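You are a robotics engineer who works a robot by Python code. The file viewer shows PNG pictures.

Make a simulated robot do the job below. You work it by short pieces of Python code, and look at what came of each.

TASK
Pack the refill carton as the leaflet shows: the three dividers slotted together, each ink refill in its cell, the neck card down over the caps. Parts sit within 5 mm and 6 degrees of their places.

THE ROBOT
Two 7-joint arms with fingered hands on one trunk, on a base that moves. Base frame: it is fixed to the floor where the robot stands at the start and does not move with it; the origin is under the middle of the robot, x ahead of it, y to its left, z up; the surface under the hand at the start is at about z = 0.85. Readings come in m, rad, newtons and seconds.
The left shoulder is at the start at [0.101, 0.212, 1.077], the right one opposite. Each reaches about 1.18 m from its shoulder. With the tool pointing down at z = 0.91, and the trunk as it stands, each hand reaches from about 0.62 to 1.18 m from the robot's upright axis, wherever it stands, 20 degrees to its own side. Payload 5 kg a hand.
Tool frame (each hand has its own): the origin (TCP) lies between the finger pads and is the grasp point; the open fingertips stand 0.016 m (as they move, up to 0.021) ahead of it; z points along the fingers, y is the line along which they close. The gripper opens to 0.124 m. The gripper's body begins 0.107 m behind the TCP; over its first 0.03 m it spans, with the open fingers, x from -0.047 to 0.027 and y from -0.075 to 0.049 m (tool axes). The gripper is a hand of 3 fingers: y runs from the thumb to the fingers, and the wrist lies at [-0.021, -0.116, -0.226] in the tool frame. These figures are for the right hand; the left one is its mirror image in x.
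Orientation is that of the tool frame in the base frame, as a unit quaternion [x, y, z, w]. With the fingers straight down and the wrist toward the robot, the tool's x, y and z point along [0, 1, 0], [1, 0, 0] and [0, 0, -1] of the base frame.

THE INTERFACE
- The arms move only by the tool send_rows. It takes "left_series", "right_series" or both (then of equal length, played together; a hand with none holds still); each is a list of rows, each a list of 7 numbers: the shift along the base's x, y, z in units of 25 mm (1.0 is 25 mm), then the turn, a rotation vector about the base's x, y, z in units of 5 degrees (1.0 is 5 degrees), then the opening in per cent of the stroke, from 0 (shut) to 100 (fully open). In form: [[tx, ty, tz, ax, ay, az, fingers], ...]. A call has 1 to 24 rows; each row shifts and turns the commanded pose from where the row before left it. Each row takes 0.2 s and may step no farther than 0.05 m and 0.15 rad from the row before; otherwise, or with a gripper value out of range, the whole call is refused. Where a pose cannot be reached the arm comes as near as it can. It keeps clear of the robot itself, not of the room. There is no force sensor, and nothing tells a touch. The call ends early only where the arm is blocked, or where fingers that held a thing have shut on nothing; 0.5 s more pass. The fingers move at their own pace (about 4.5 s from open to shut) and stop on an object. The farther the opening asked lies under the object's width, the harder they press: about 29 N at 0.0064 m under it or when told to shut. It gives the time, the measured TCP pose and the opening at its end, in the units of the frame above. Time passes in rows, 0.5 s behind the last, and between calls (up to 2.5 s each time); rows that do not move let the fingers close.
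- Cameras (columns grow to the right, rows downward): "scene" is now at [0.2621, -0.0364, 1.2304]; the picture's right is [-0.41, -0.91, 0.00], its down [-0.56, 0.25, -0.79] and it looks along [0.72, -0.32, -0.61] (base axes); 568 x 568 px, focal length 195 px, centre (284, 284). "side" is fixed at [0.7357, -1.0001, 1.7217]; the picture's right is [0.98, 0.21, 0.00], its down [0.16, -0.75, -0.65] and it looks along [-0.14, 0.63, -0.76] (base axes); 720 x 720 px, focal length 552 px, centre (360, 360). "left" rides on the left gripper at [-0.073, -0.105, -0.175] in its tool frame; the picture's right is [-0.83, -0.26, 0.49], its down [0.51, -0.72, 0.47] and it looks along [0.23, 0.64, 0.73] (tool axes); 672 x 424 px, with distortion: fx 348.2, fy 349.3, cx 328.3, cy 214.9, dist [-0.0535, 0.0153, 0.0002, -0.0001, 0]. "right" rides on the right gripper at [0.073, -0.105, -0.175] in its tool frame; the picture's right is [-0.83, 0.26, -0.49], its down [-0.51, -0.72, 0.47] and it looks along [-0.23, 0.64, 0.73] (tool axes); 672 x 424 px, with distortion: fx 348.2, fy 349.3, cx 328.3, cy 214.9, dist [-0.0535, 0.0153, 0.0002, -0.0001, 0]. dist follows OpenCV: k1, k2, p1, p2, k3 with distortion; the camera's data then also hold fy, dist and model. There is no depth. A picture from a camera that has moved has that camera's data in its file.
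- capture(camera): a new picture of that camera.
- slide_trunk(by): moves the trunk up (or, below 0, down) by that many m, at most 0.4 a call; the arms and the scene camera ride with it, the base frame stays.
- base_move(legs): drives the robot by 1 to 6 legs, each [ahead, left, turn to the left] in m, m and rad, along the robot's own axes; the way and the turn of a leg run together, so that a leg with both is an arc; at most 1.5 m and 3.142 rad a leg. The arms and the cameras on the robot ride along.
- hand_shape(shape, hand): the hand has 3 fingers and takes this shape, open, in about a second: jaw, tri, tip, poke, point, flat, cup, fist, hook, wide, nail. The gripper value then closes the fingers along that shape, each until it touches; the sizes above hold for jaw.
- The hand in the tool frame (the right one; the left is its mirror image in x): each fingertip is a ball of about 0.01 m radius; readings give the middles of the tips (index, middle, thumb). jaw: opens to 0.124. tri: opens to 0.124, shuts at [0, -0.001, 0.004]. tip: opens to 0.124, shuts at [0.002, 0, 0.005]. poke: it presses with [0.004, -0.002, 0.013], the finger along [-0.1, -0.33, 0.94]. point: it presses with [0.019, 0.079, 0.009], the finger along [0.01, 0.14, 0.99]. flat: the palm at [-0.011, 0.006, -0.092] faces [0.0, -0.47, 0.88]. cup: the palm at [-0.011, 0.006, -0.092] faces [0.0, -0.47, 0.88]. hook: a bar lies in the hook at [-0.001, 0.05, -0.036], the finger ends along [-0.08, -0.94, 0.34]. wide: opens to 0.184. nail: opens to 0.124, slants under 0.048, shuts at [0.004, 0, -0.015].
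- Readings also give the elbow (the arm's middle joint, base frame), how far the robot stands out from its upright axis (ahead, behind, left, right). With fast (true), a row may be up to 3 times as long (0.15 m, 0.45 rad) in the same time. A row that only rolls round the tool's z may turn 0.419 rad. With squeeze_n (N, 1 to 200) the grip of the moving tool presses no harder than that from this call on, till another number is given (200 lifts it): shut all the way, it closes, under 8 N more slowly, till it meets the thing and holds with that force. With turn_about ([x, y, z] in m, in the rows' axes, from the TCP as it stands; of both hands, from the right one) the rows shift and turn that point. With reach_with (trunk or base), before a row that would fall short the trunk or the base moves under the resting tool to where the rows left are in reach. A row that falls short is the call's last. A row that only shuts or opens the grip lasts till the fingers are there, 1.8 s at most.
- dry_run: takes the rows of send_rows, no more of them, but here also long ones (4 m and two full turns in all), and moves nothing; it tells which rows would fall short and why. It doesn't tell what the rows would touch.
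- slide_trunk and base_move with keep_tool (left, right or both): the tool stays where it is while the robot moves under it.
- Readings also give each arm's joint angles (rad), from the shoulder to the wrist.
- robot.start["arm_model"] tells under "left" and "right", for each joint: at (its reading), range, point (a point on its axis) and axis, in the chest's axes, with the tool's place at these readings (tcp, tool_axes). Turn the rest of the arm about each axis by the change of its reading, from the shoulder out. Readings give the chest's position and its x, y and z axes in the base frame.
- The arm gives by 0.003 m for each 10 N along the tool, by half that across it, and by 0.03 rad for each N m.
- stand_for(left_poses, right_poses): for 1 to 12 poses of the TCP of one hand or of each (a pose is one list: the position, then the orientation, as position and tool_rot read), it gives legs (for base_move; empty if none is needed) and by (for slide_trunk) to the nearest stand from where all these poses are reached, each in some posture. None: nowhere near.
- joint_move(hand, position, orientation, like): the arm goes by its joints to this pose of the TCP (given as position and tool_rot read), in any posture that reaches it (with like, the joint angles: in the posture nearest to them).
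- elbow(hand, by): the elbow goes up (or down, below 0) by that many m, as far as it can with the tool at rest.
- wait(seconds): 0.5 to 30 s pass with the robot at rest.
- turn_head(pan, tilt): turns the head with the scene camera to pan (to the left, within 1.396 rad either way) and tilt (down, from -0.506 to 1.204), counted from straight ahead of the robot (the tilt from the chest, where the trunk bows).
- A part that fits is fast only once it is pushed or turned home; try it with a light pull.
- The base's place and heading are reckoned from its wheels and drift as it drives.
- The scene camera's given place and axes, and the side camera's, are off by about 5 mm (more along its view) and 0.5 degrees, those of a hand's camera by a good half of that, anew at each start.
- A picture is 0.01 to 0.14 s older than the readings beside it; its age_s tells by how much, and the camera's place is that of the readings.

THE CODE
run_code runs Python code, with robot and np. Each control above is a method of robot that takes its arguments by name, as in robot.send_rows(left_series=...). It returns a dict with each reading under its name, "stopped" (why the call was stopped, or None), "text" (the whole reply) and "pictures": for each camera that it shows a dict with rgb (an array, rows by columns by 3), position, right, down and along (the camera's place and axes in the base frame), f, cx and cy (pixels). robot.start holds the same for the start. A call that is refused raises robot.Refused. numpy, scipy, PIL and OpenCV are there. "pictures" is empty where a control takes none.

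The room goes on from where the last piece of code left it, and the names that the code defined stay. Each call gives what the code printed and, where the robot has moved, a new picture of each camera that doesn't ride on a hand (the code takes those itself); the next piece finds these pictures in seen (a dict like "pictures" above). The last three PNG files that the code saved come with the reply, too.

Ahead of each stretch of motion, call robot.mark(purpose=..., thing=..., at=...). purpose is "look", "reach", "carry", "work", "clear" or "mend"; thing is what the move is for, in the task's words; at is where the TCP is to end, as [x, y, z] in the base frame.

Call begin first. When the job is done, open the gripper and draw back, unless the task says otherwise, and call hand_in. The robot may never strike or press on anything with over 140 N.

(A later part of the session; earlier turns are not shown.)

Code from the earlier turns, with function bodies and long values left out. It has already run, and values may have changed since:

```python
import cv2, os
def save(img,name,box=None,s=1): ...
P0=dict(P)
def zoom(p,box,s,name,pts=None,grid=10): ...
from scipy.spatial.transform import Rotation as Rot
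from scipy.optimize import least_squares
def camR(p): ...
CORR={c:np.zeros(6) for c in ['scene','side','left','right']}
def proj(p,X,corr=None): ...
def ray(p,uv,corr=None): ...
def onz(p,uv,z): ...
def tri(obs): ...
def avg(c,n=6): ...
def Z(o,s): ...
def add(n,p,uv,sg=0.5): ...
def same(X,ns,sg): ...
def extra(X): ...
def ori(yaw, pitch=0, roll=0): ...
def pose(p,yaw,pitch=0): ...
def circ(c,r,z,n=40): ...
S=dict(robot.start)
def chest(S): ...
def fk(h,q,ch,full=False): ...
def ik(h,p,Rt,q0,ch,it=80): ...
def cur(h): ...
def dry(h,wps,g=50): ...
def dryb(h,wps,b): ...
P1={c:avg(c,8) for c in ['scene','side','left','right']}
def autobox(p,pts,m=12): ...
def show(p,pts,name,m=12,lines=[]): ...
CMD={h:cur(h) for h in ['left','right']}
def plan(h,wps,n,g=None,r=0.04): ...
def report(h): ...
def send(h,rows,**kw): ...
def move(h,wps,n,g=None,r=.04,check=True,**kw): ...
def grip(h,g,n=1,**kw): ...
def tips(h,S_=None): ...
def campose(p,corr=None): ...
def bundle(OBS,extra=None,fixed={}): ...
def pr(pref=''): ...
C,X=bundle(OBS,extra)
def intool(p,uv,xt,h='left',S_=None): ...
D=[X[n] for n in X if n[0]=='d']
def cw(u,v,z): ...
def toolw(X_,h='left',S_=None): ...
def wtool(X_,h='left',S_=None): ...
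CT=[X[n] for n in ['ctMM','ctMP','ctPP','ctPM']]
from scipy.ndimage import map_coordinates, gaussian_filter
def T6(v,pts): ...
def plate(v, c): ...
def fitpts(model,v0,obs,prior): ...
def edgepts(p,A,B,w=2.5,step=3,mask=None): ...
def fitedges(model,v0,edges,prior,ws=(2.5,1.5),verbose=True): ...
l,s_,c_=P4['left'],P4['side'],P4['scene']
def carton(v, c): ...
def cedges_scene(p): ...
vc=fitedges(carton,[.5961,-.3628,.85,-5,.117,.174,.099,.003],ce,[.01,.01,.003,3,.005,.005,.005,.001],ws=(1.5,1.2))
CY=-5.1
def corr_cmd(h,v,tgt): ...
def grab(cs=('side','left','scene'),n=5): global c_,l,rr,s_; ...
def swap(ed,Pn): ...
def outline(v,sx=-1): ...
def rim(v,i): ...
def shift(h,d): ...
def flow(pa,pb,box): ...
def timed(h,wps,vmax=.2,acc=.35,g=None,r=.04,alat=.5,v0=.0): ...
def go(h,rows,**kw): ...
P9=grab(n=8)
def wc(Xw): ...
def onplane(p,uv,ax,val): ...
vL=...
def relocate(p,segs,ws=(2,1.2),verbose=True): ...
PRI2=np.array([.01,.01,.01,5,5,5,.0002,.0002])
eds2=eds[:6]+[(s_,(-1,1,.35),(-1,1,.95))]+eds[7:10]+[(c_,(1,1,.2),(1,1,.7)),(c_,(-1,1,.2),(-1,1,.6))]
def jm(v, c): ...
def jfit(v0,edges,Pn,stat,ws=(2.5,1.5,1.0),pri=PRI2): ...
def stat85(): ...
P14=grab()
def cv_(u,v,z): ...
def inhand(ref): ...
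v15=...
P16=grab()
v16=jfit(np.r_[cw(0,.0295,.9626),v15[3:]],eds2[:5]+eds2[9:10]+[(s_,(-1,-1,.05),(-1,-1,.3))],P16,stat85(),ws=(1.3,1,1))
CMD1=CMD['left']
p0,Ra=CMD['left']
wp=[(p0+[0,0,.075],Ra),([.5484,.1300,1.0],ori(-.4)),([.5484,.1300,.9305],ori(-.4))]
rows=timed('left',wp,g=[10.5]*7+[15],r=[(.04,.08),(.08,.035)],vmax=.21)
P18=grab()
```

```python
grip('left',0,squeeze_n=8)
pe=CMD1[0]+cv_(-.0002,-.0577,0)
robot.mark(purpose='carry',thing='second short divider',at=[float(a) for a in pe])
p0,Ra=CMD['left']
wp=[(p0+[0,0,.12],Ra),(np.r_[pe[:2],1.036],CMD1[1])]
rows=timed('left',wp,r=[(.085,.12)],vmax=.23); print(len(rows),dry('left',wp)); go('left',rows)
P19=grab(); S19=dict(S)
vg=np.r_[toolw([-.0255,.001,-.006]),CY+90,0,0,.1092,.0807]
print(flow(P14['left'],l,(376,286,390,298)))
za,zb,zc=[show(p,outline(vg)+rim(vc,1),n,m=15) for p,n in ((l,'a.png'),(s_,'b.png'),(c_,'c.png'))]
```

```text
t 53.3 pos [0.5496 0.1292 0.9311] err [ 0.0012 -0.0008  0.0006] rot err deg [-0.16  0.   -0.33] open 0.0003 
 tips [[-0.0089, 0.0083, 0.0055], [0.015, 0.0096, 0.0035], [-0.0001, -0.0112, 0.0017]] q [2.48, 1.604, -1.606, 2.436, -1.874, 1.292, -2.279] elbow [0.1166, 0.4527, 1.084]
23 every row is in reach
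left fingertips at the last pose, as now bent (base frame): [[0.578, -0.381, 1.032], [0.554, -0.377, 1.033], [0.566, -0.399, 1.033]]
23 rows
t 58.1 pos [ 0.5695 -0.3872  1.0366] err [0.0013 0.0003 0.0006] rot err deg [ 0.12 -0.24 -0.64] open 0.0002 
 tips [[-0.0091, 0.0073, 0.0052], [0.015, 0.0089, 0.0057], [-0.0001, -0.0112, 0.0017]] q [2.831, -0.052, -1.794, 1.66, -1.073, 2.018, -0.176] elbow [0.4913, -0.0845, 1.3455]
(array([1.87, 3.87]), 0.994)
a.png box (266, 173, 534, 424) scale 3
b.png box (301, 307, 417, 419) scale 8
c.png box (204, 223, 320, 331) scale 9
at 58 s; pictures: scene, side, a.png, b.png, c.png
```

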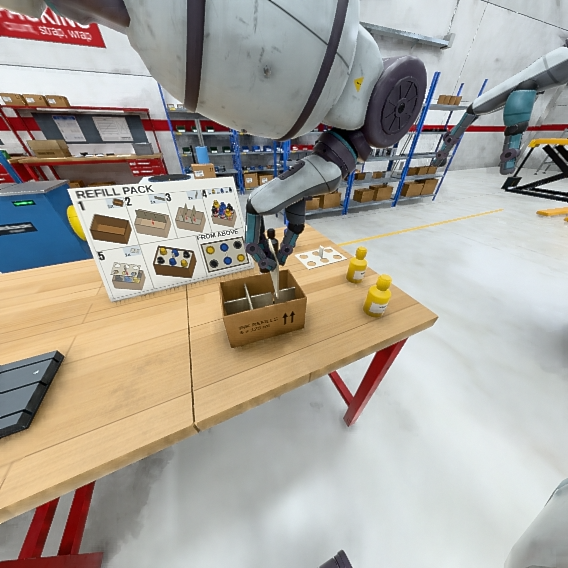

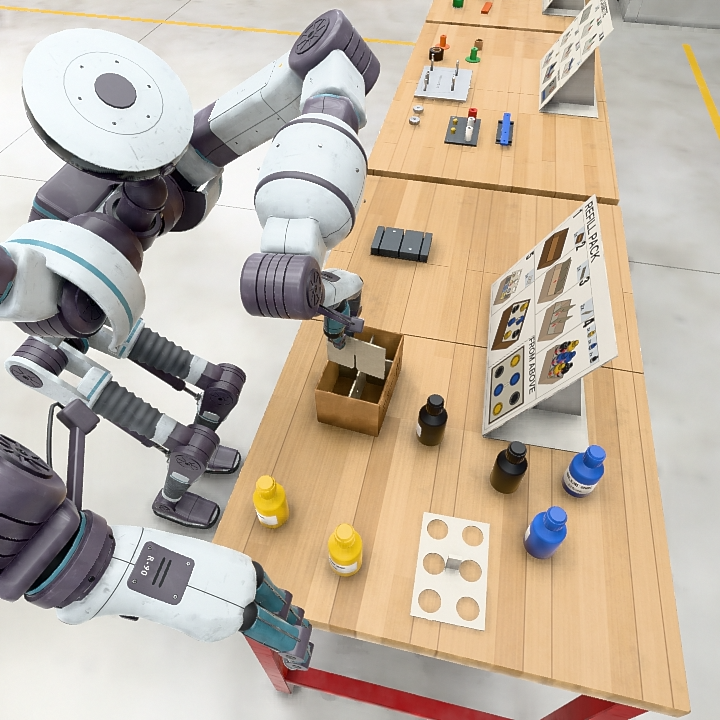

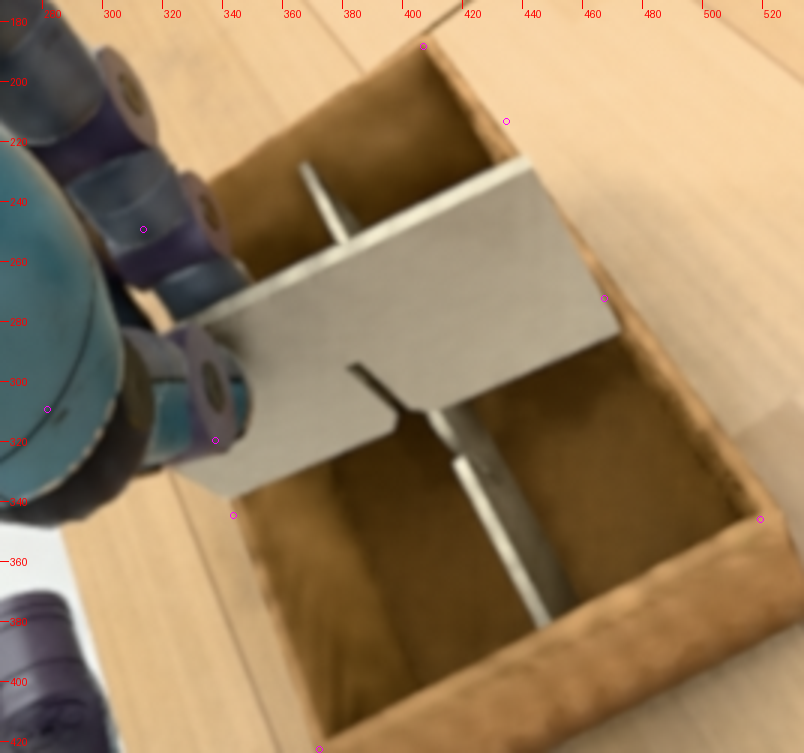

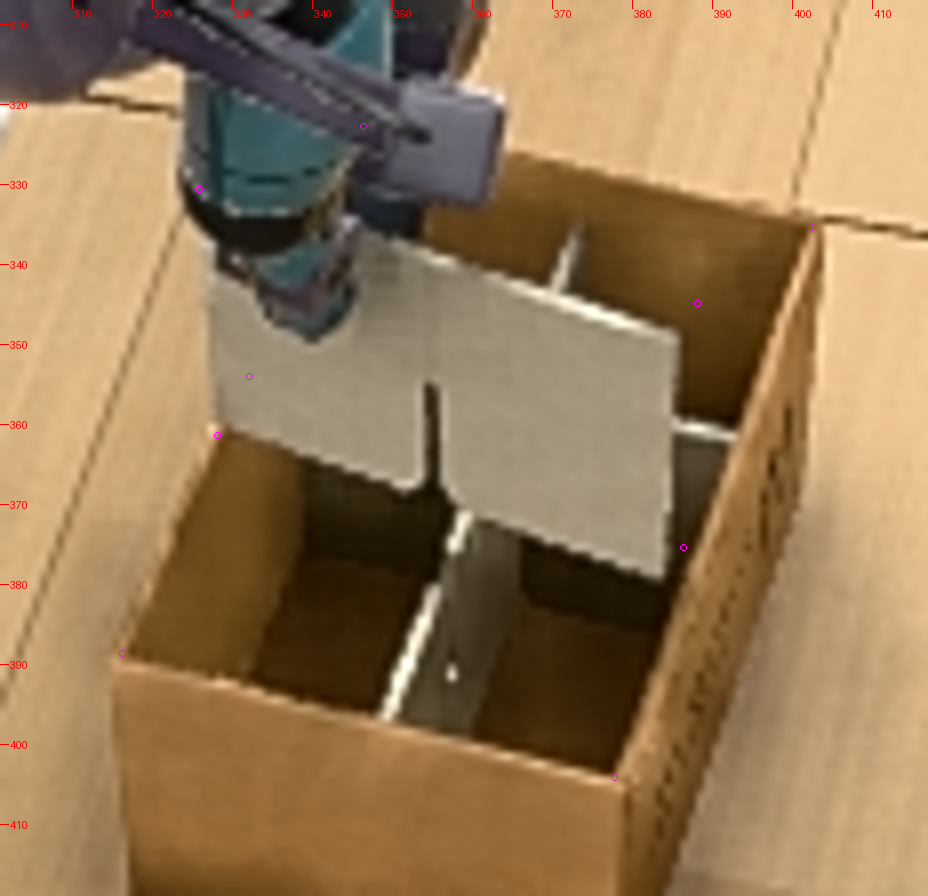

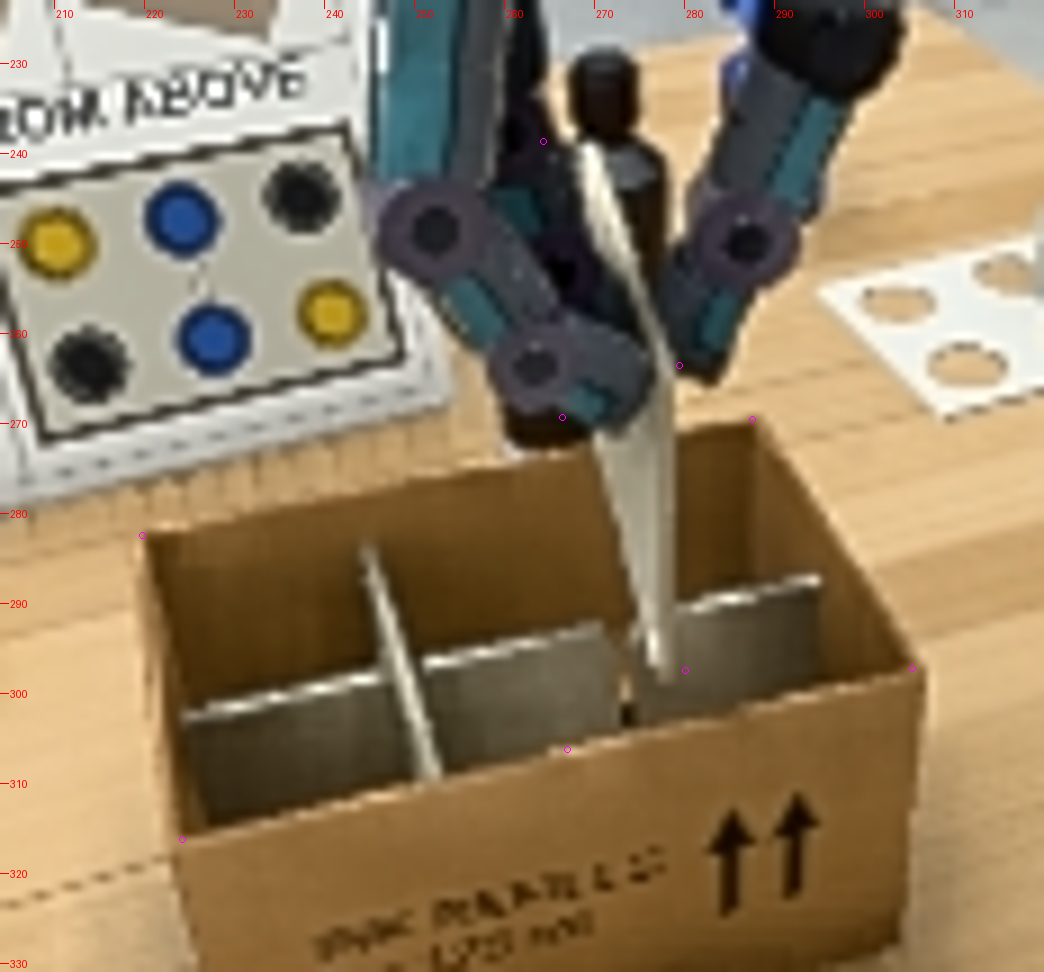

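```python
obs=[(l,c,za(*q)) for c,q in [((-1,-1,0),(531,167)),((-1,-1,1),(622,331)),((-1,1,1),(229,501))]]
obs+=[(s_,c,zb(*q)) for c,q in [((-1,-1,0),(680,339)),((-1,-1,1),(665,581)),((-1,1,1),(218,426))]]
v=fitpts(plate,vg,obs,PRI2); print(v)
def stat2(): 
    return [(carton(vc,(-.5,1,1,0)),carton(vc,(.9,1,1,0))),(carton(vc,(-.8,-1,1,1)),carton(vc,(.9,-1,1,1))),(carton(vc,(1,.6,1,1)),carton(vc,(1,.95,1,1))),(carton(vc,(1,-.9,1,0)),carton(vc,(1,-.4,1,0))),(plate(vL,(-1,-.75,0)),plate(vL,(-1,-.45,0))),(plate(vL,(1,-.75,0)),plate(vL,(1,-.45,0))),(plate(vL,(-1,.7,0)),plate(vL,(-1,.9,0))),(plate(vL,(1,.7,0)),plate(vL,(1,.9,0)))]
eds3=eds2[:10]+[(c_,(1,-.6,1),(1,.4,1)),(c_,(-1,1,.3),(-1,1,.7))]
v19=jfit(v,eds3,P19,stat2(),ws=(1.5,1,1))
print('slot',onplane(s_,zb(444,570),2,.9338),onplane(c_,zc(627,712),0,0))
tgt2=np.r_[cw(0.0001,-.0283,1.034),CY+89.5,0,0]
move('left',[corr_cmd('left',v19,tgt2)],5)
P20=grab()
print('in hand',flow(P19['left'],l,(378,289,392,301)))
v20=jfit(np.r_[tgt2,v19[6:]],eds3,P20,stat2(),ws=(1.5,1,1))
za,zb,zc=[show(p,outline(v20)+rim(vc,1),n,m=15) for p,n in ((l,'a.png'),(s_,'b.png'),(c_,'c.png'))]
```

```text
[-0.1 -0.2 -0.1  0.2 -0.   0.2 -0.3  0.4  0.4 -0.2  0.6 -0.2]
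[ 0.5938 -0.3942  1.0414 77.9945 -1.2619  0.1156  0.1092  0.0807]
[('le', 17, 0.04, 0.04), ('le', 15, -0.1, 0.1), ('le', 6, -0.0, 0.48), ('le', 17, -0.14, 0.41), ('le', 30, -0.01, 0.05), ('si', 8, 0.21, 0.21), ('si', 4, -0.11, 0.17), ('si', 7, 0.05, 0.08), ('si', 6, 0.05, 0.22), ('sc', 4, -0.03, 0.1), ('sc', 4, 0.16, 0.08), ('le', 25, -0.07, 0.49), ('le', 46, -0.07, 0.29), ('le', 8, 0.37, 0.16), ('le', 2, -0.33, 0.09), ('le', 10, 0.2, 0.06), ('le', 10, -0.6, 0.04), ('le', 4, 0.14, 0.09), ('le', 4, -0.66, 0.03)]
yaw/tilt/roll [78.1384 -1.1511  0.8015] top [ 0.0005 -0.0324  1.0421] bottom [-0.0004 -0.0307  0.9613] cam [-0.001  -0.0017  0.0019] in tool [-0.0257 -0.0022 -0.0037]
slot [ 0.0003 -0.0295  0.9338] [ 0.     -0.0289  0.9018]
t 59.6 pos [ 0.5684 -0.3871  1.029 ] err [ 0.0008 -0.0008  0.0015] rot err deg [ 0.08 -0.22 -0.38] open 0.0003 
 tips [[-0.0091, 0.0073, 0.0052], [0.015, 0.0089, 0.0057], [-0.0001, -0.0112, 0.0017]] q [2.808, -0.047, -1.798, 1.646, -1.026, 2.011, -0.063] elbow [0.4985, -0.0805, 1.3411]
in hand (array([0.09, 0.11]), 0.994)
[('le', 17, -0.13, 0.14), ('si', 9, 0.42, 0.14), ('si', 4, 0.22, 0.18), ('si', 7, 0.08, 0.09), ('si', 6, -0.07, 0.08), ('si', 6, 0.03, 0.11), ('sc', 4, 0.07, 0.09), ('sc', 4, 0.1, 0.06), ('le', 18, 0.46, 0.41), ('le', 44, -0.13, 0.27), ('le', 8, 1.05, 0.18), ('le', 8, -0.18, 0.22), ('le', 11, 0.1, 0.06), ('le', 11, -0.52, 0.03), ('le', 4, 0.11, 0.05), ('le', 4, -0.61, 0.04)]
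yaw/tilt/roll [84.9268  0.0036 -0.4132] top [-0.0013 -0.0286  1.0342] bottom [-0.0007 -0.0287  0.9535] cam [-0.0013  0.0015 -0.0022] in tool [-0.0254 -0.0044 -0.0072]
a.png box (266, 167, 532, 424) scale 3
b.png box (301, 307, 417, 419) scale 8
c.png box (204, 227, 320, 331) scale 9
at 60 s; pictures: scene, side, a.png, b.png, c.png
```

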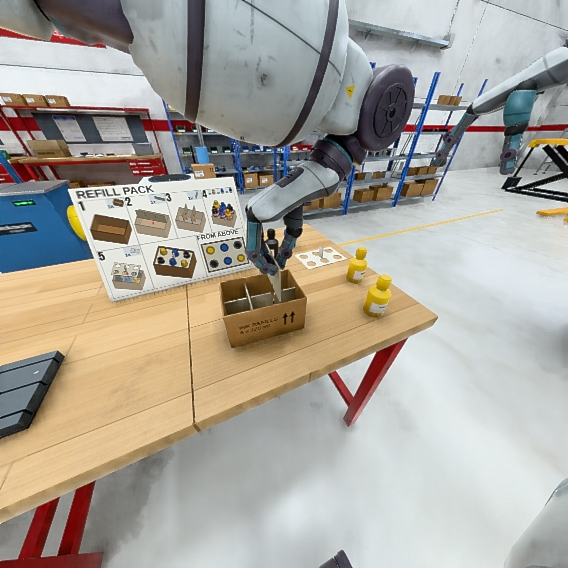

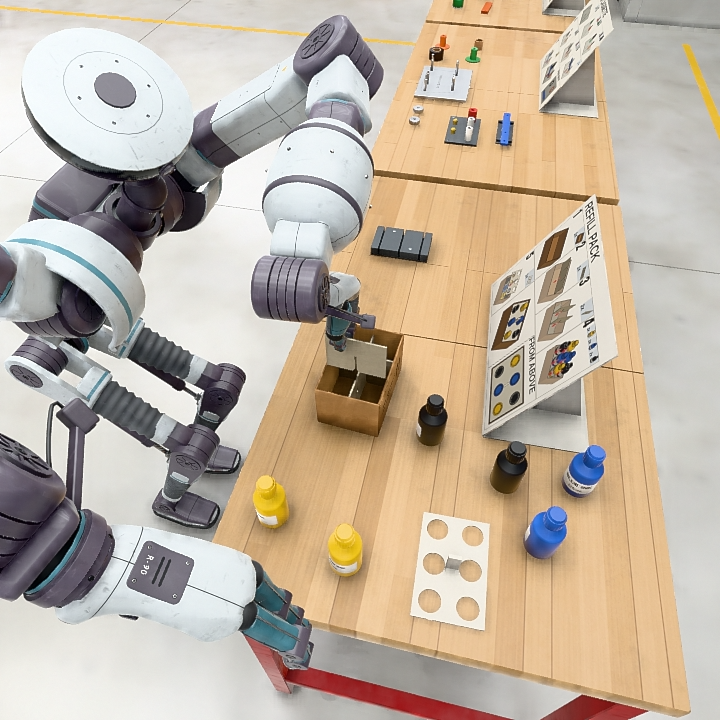

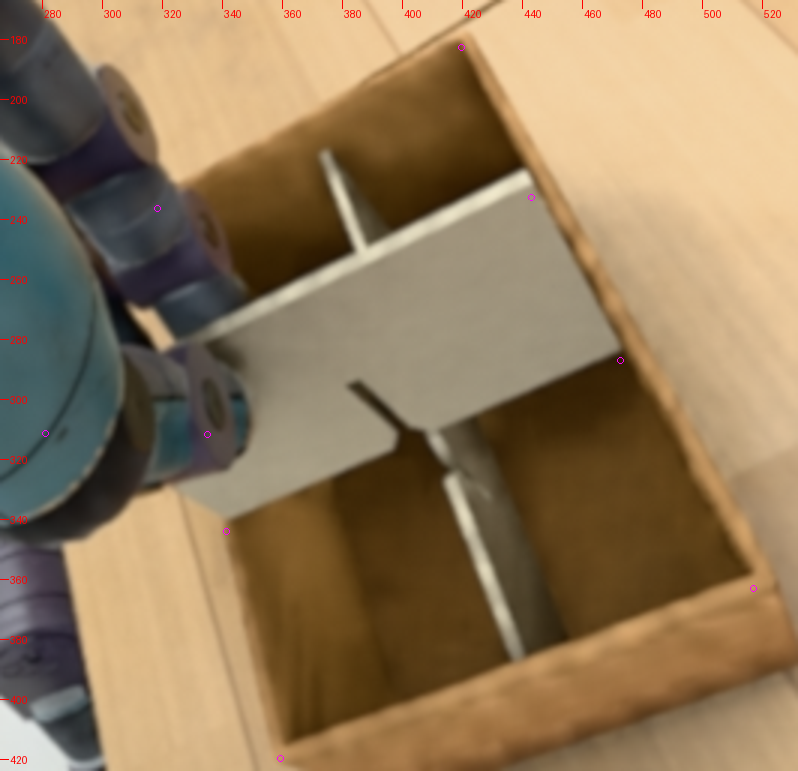

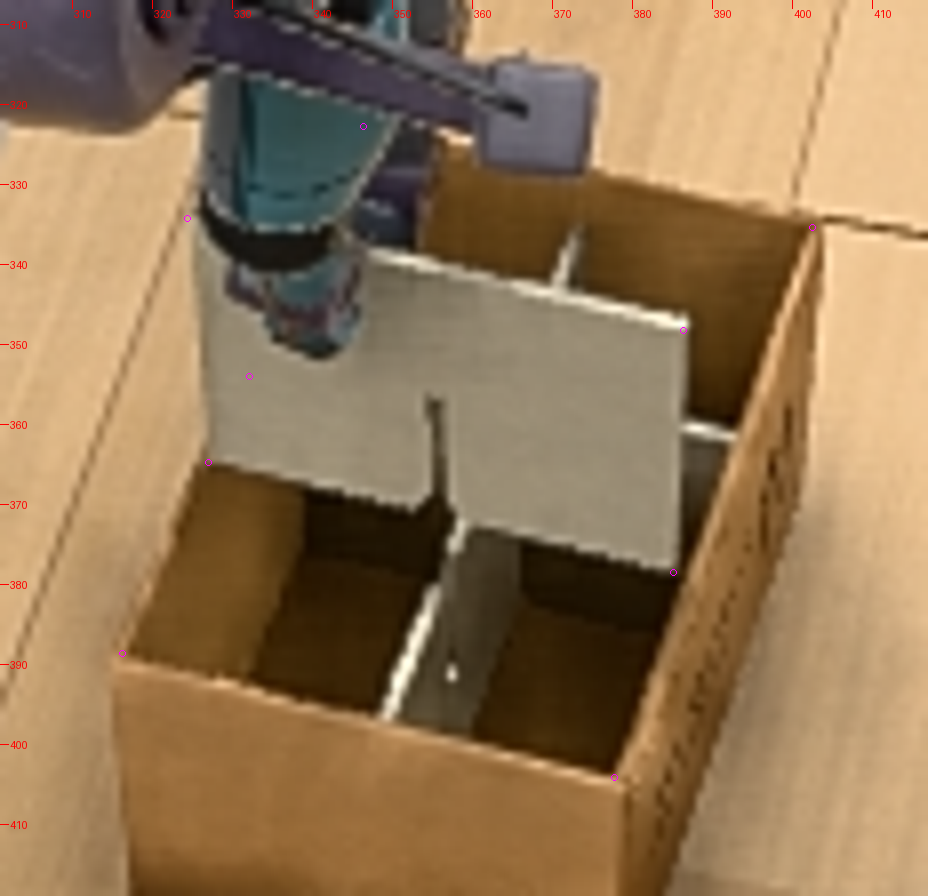

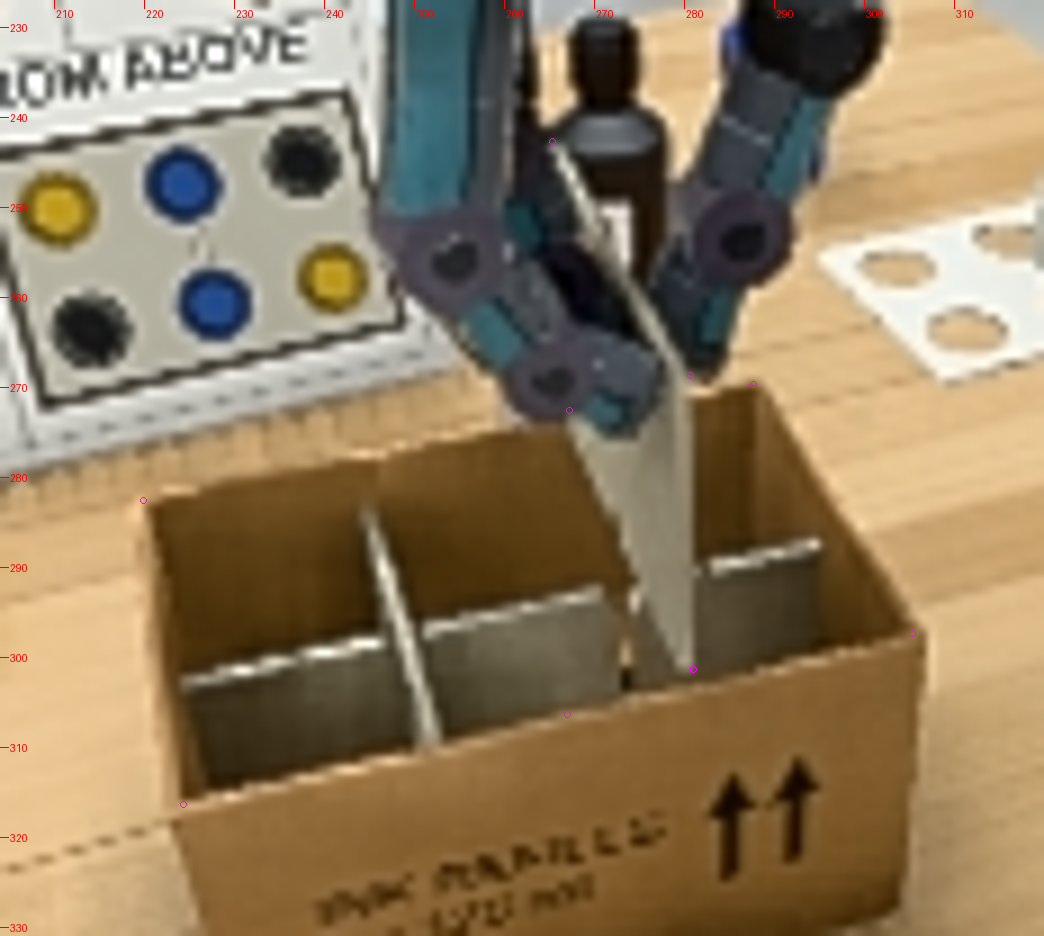

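```python
import copy
def nudge(p,pts,uvs):
    """small pose fix of one hand picture from known points"""
    base=CORR[p['name']]
    f=lambda d:np.r_[((proj(p,np.array(pts),base+d)-np.array(uvs))/.5).ravel(),d/[.001,.001,.001,.003,.003,.003]]
    s=least_squares(f,np.zeros(6),x_scale=1e-3); d=s.x; print('nudge',d,np.round(s.fun[:-6]*.5,1))
    R=p['_R']; p['position']=np.array(p['position'])+R@d[:3]; p['_R']=R@cv2.Rodrigues(d[3:])[0]
nudge(l,[carton(vc,(1,1,1,1)),carton(vc,(1,-1,1,1)),carton(vc,(-1,-1,1,1)),plate(vL,(0,1,0))],[za(461,40),za(756,573),za(283,745),za(324,149)])
v20=jfit(v20,eds3,P20,stat2(),ws=(1.5,1,1))
for sy,n in ((-1,'a.png'),(1,'b.png')):
    q=plate(v20,(-1,sy,1)); show(l,[q,q*[1,1,0]+[0,0,.9491]],n,m=28,lines=[[carton(vc,(-sy,-.6,1,i)),carton(vc,(-sy,-.5,1,i))] for i in (0,1)])
```

```text
nudge [-0.0005  0.0017 -0.0007 -0.0028  0.      0.0026] [ 0.5 -0.4 -0.4  0.3  0.2  0.2 -0.3  0.1]
[('le', 17, 0.05, 0.06), ('le', 15, -0.1, 0.09), ('le', 7, 0.01, 0.25), ('le', 18, 0.02, 0.14), ('le', 30, -0.01, 0.07), ('si', 9, 0.24, 0.18), ('si', 5, 0.07, 0.19), ('si', 7, 0.12, 0.07), ('si', 6, 0.14, 0.04), ('sc', 4, -0.08, 0.07), ('sc', 4, 0.34, 0.12), ('le', 20, -0.25, 0.48), ('le', 47, 0.03, 0.23), ('le', 8, 0.64, 0.2), ('le', 8, -0.63, 0.16), ('le', 11, 0.52, 0.07), ('le', 11, -0.27, 0.04), ('le', 4, 0.31, 0.07), ('le', 4, -0.63, 0.04)]
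yaw/tilt/roll [84.7129  0.529  -0.2789] top [-0.001  -0.0281  1.0348] bottom [-0.0006 -0.0288  0.954 ] cam [ 0.0004 -0.0003  0.001 ] in tool [-0.0239 -0.0022 -0.0046]
a.png box (445, 255, 503, 313) scale 17
b.png box (314, 312, 372, 369) scale 17
at 60 s; pictures: a.png, b.png
```

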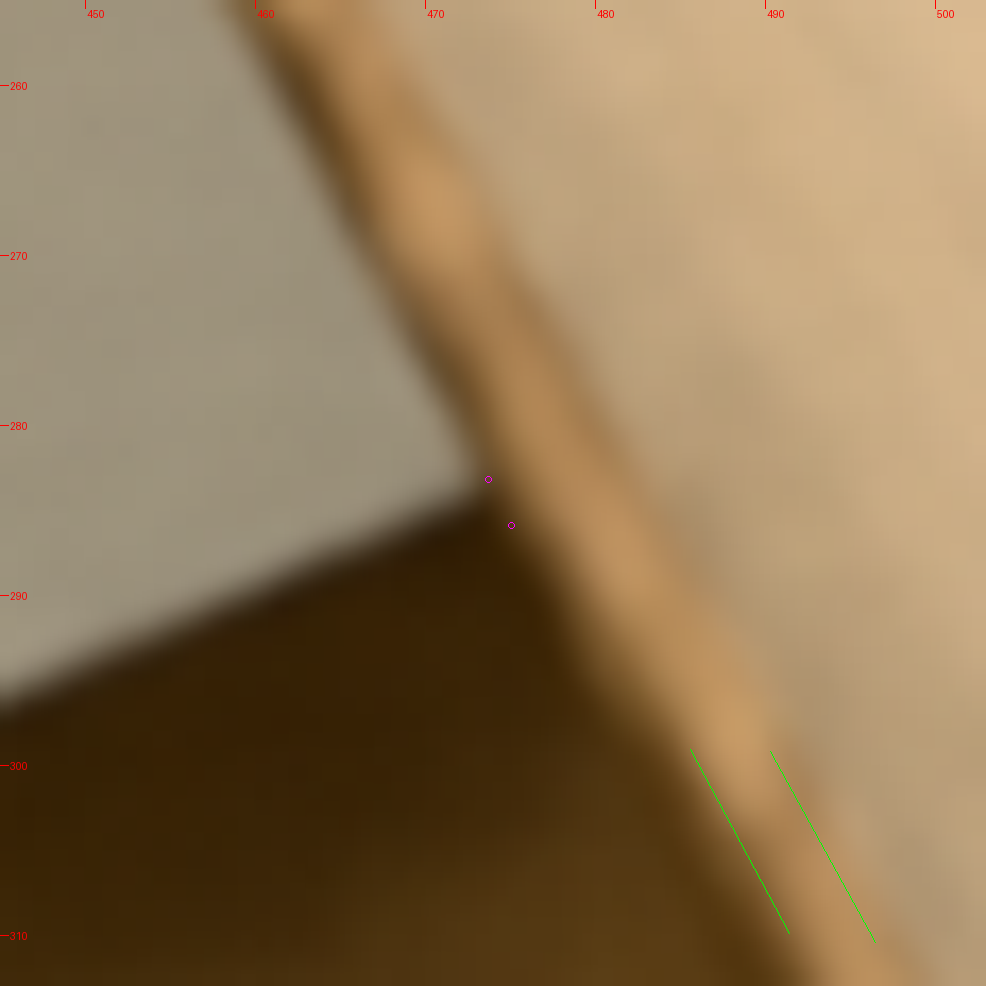

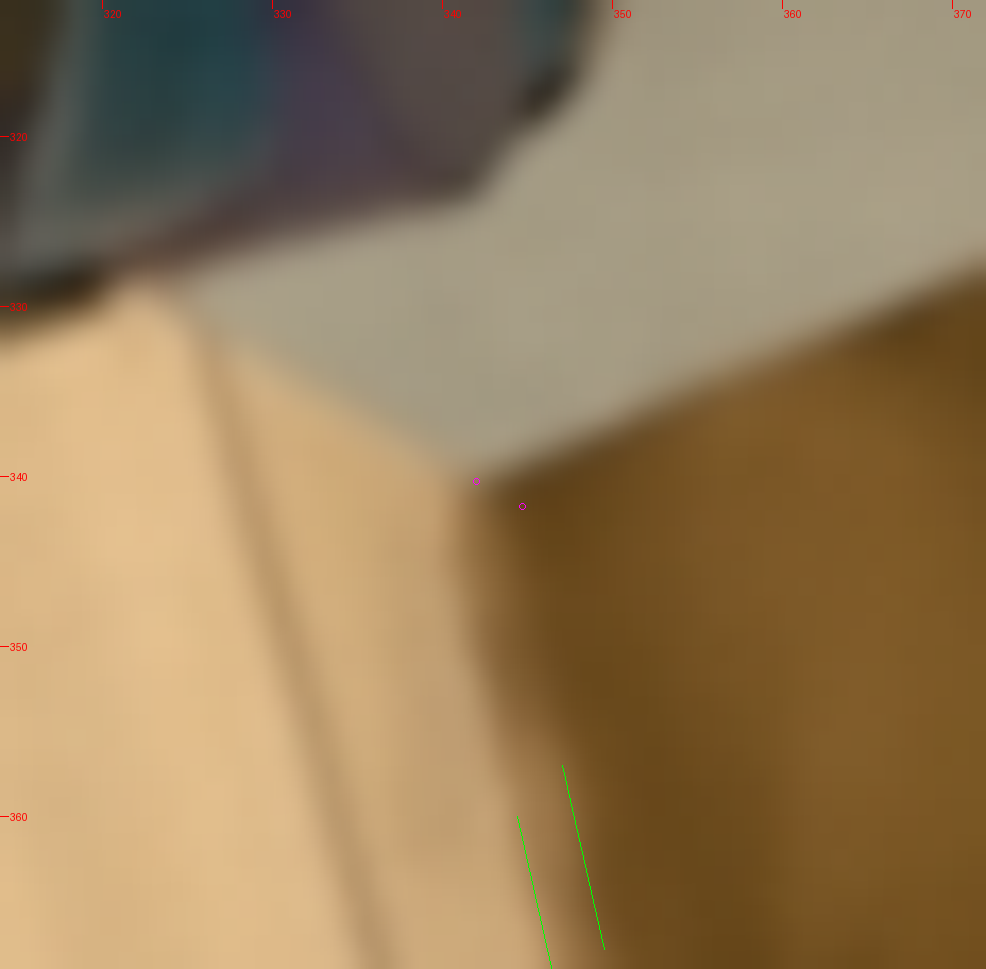

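```python
move('left',[shift('left',cv_(.0002,0,-.017))],4)
P21=grab(); a=flow(P20['left'],l,(378,289,392,301)); print('in hand',a)
if a and abs(a[0]).max()<1:
    move('left',[shift('left',cv_(.0005,0,-.055))],8)
    P21=grab()
    def topedge(p):
        g=p['rgb'].astype(float).mean(2); return [round(float(np.argmax(gaussian_filter(g[y0:y0+24,x],1))+y0),1) for x,y0 in ((360,250),(400,232),(430,218))]
    print(topedge(P20['left']),topedge(l))
vv=np.r_[cw(0,-.0287,.9628),CY+90,0,0,v15[6:]]
za,zb,zc=[show(p,outline(vv)+rim(vc,1),n,m=15) for p,n in ((l,'a.png'),(s_,'b.png'),(c_,'c.png'))]
```

```text
t 60.7 pos [ 0.5672 -0.3856  1.011 ] err [-0.0006  0.0007  0.0005] rot err deg [ 0.08 -0.22 -0.38] open 0.0003 
 tips [[-0.0091, 0.0073, 0.0052], [0.015, 0.0089, 0.0057], [-0.0001, -0.0112, 0.0017]] q [2.777, -0.047, -1.796, 1.66, -1.049, 2.005, -0.04] elbow [0.5064, -0.0828, 1.324]
in hand (array([ 0.18, -0.3 ]), 0.997)
t 62.8 pos [ 0.5683 -0.3874  0.9571] err [ 0.     -0.001   0.0016] rot err deg [ 0.08 -0.22 -0.38] open 0.0003 
 tips [[-0.0091, 0.0073, 0.0052], [0.015, 0.0089, 0.0057], [-0.0001, -0.0112, 0.0017]] q [2.655, -0.049, -1.782, 1.688, -1.134, 2.009, 0.031] elbow [0.5325, -0.0838, 1.2749]
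[265.0, 246.0, 231.0] [265.0, 246.0, 231.0]
a.png box (259, 112, 513, 418) scale 3
b.png box (301, 307, 417, 419) scale 8
c.png box (204, 254, 320, 338) scale 9
at 63 s; pictures: scene, side, a.png, b.png, c.png
```

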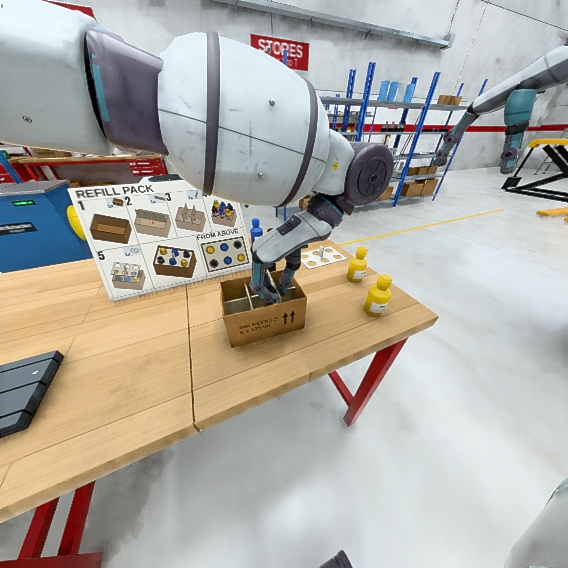

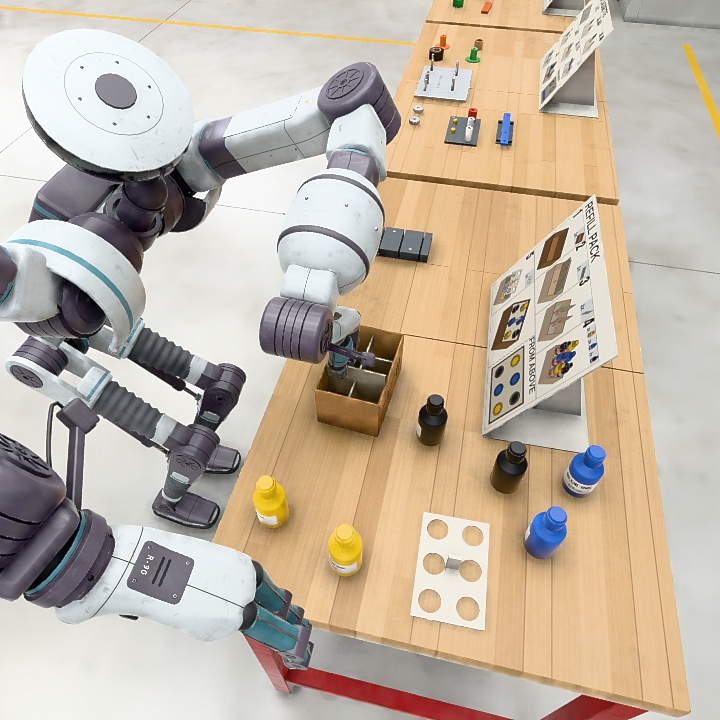

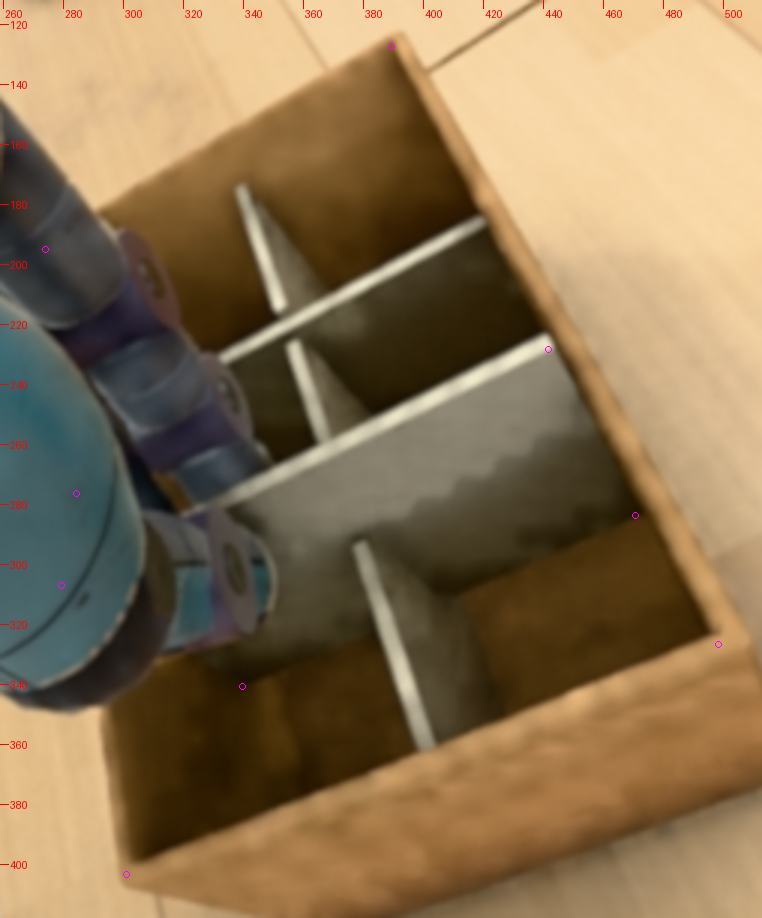

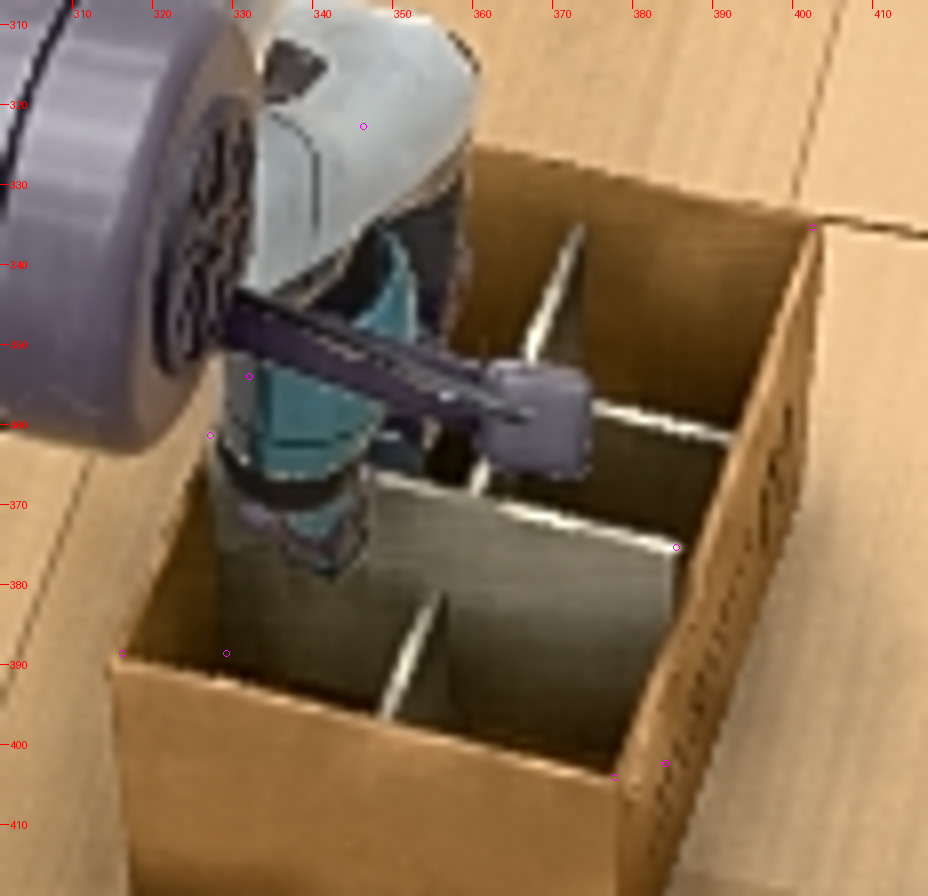

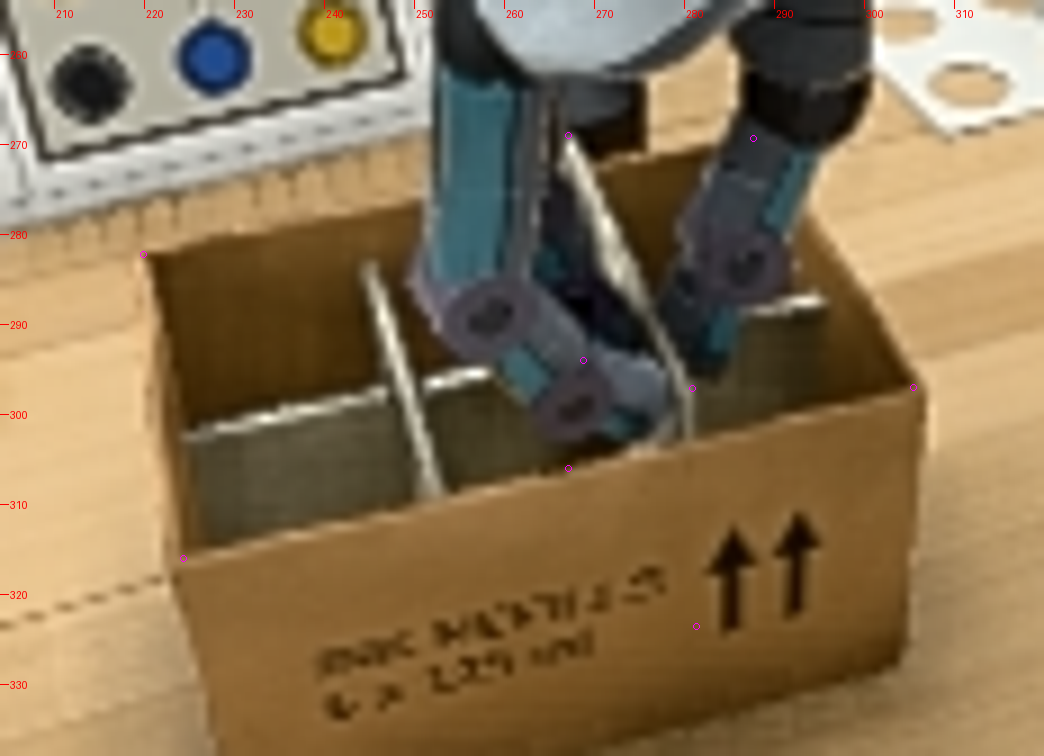

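```python
move('left',[shift('left',cv_(.0002,0,-.0295))],6)
P22=grab(); print(topedge(l)); print('carton',flow(P18['side'],s_,(310,405,385,440)))
vv=np.r_[cw(0,-.0287,.9338),CY+90,0,0,v15[6:]]
show(l,outline(vv)+rim(vc,1),'a.png',m=15); show(c_,outline(vv)+rim(vc,1),'b.png',m=15)
p0,Ra=CMD['left']
for e in ([.6,.2,1.05],[.58,.25,1.08]): print(dry('left',[(p0+[0,0,.09],Ra),(e,ori(30))]))
```

```text
t 64.1 pos [ 0.5681 -0.3867  0.9291] err [-0.0004 -0.0003  0.0031] rot err deg [ 0.08 -0.22 -0.38] open 0.0004 
 tips [[-0.0091, 0.0073, 0.0052], [0.015, 0.0089, 0.0057], [-0.0001, -0.0112, 0.0017]] q [2.601, -0.049, -1.785, 1.698, -1.176, 2.004, 0.058] elbow [0.5442, -0.0833, 1.2507]
[265.0, 246.0, 231.0]
carton (array([-0.26,  0.2 ]), 0.978)
a.png box (238, 86, 502, 411) scale 3
b.png box (204, 254, 320, 346) scale 9
every row is in reach
left fingertips at the last pose, as now bent (base frame): [[0.611, 0.195, 1.043], [0.601, 0.217, 1.043], [0.591, 0.194, 1.045]]
every row is in reach
left fingertips at the last pose, as now bent (base frame): [[0.591, 0.245, 1.073], [0.581, 0.267, 1.073], [0.571, 0.244, 1.075]]
at 64 s; pictures: scene, side, a.png, b.png
```

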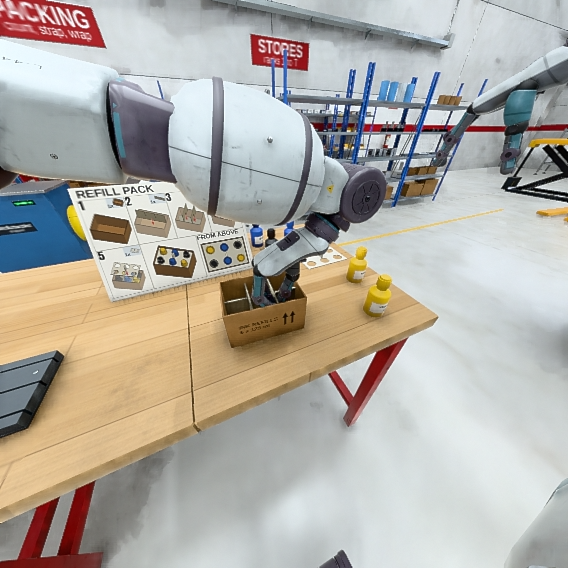

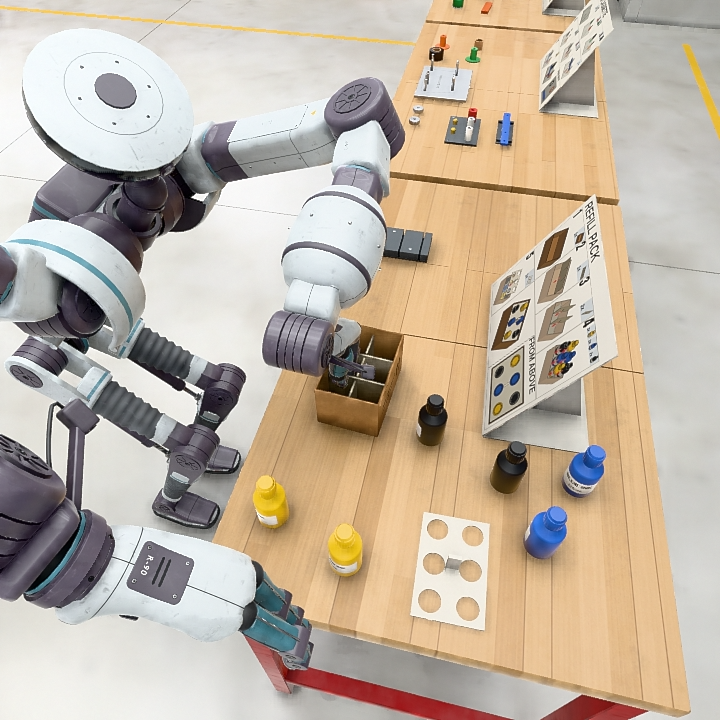

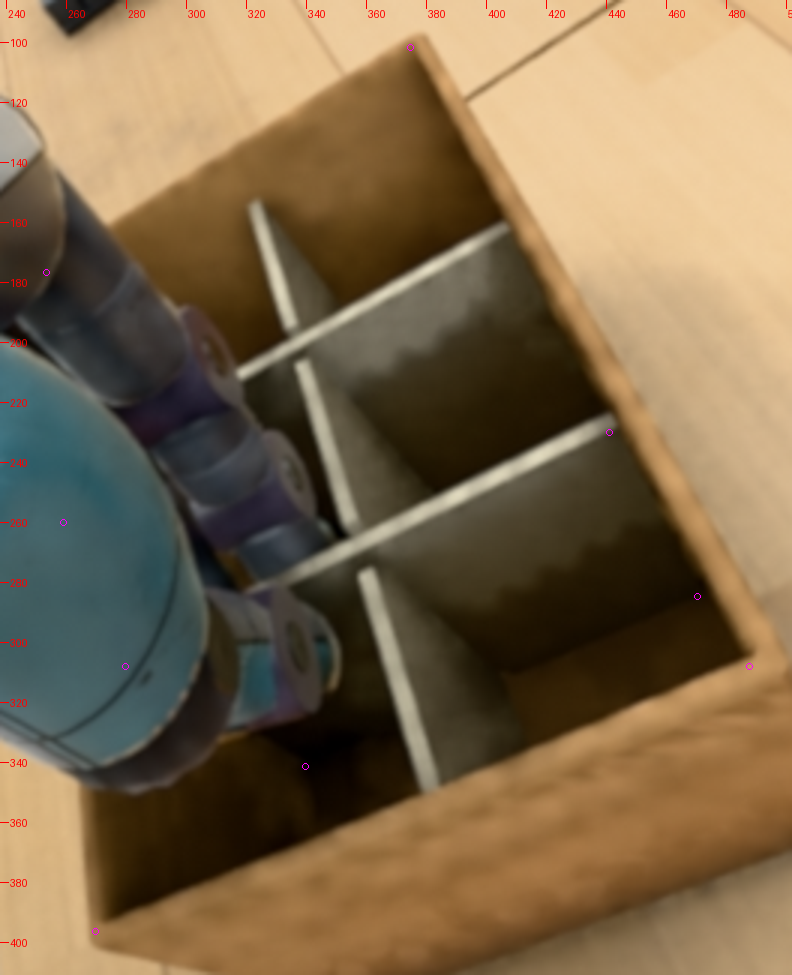

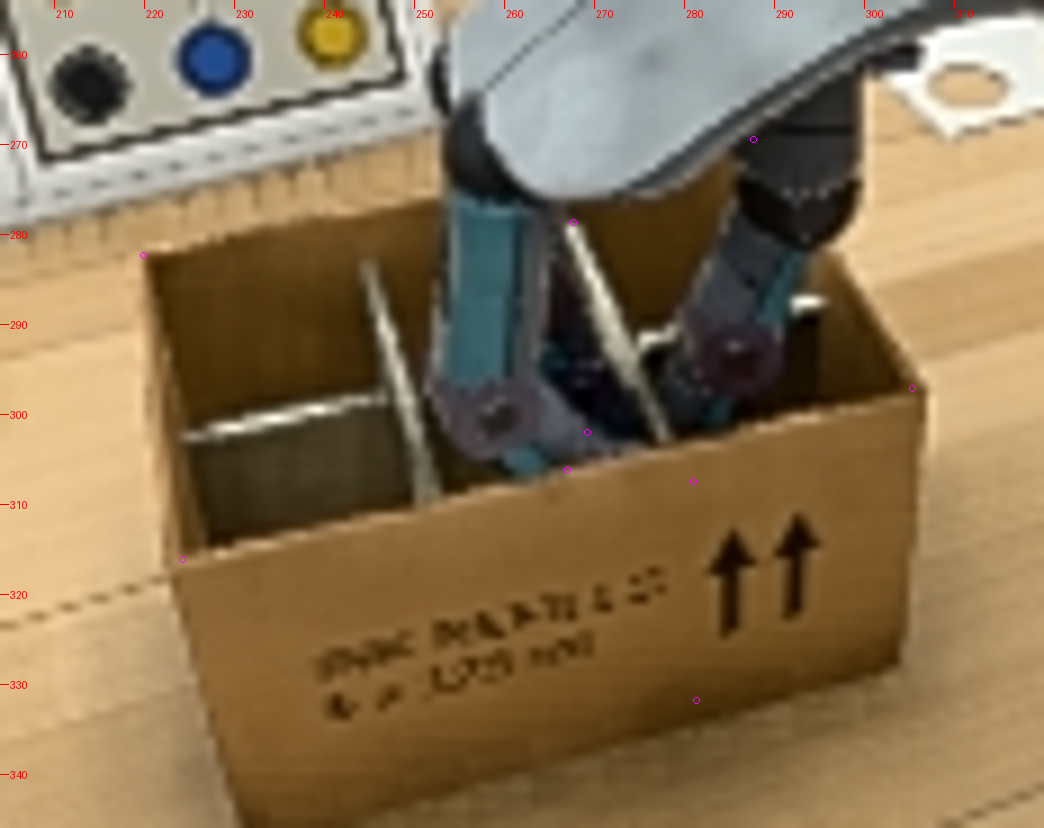

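```python
def virt(h,p,R):
    ref=P0[h]; q={k:ref[k] for k in ['f','fy','cx','cy','dist','name']}
    Rs=Rot.from_quat(robot.start[h+'_tool_rot']); dR=R*Rs.inv()
    q['position']=np.array(p)+dR.apply(ref['position']-robot.start[h+'_position'])
    for k in ['right','down','along']: q[k]=dR.apply(ref[k])
    return q
p0,Ra=CMD['left']
for e,yw in (([.58,.02,1.03],-30),([.58,.02,1.03],-40),([.56,.0,1.05],-40),([.6,-.03,1.03],-45),([.58,.05,1.05],-20)):
    print(e,yw,dry('left',[(p0+[0,0,.09],Ra),(e,ori(yw))])[:100]); print(np.round(proj(virt('left',e,ori(yw)),np.array(CT+[cw(0,0,1.06)]))).tolist())
```

```text
[0.58, 0.02, 1.03] -30 every row is in reach
left fingertips at the last pose, as now bent (base frame): [[0.582, 0.008, 1.
[[710.0, -86.0], [597.0, 55.0], [478.0, 41.0], [569.0, -68.0], [588.0, -156.0]]
[0.58, 0.02, 1.03] -40 every row is in reach
left fingertips at the last pose, as now bent (base frame): [[0.58, 0.008, 1.0
[[602.0, -68.0], [536.0, 50.0], [429.0, 50.0], [492.0, -48.0], [497.0, -122.0]]
[0.56, 0.0, 1.05] -40 every row is in reach
left fingertips at the last pose, as now bent (base frame): [[0.56, -0.012, 1.
[[574.0, -33.0], [510.0, 82.0], [413.0, 77.0], [474.0, -19.0], [471.0, -77.0]]
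[0.6, -0.03, 1.03] -45 every row is in reach
left fingertips at the last pose, as now bent (base frame): [[0.599, -0.042, 1
[[572.0, -37.0], [520.0, 86.0], [409.0, 87.0], [464.0, -16.0], [467.0, -84.0]]
[0.58, 0.05, 1.05] -20 every row is in reach
left fingertips at the last pose, as now bent (base frame): [[0.584, 0.038, 1.
[[887.0, -108.0], [684.0, 63.0], [554.0, 33.0], [682.0, -86.0], [740.0, -193.0]]
at 64 s; pictures: scene, side
```

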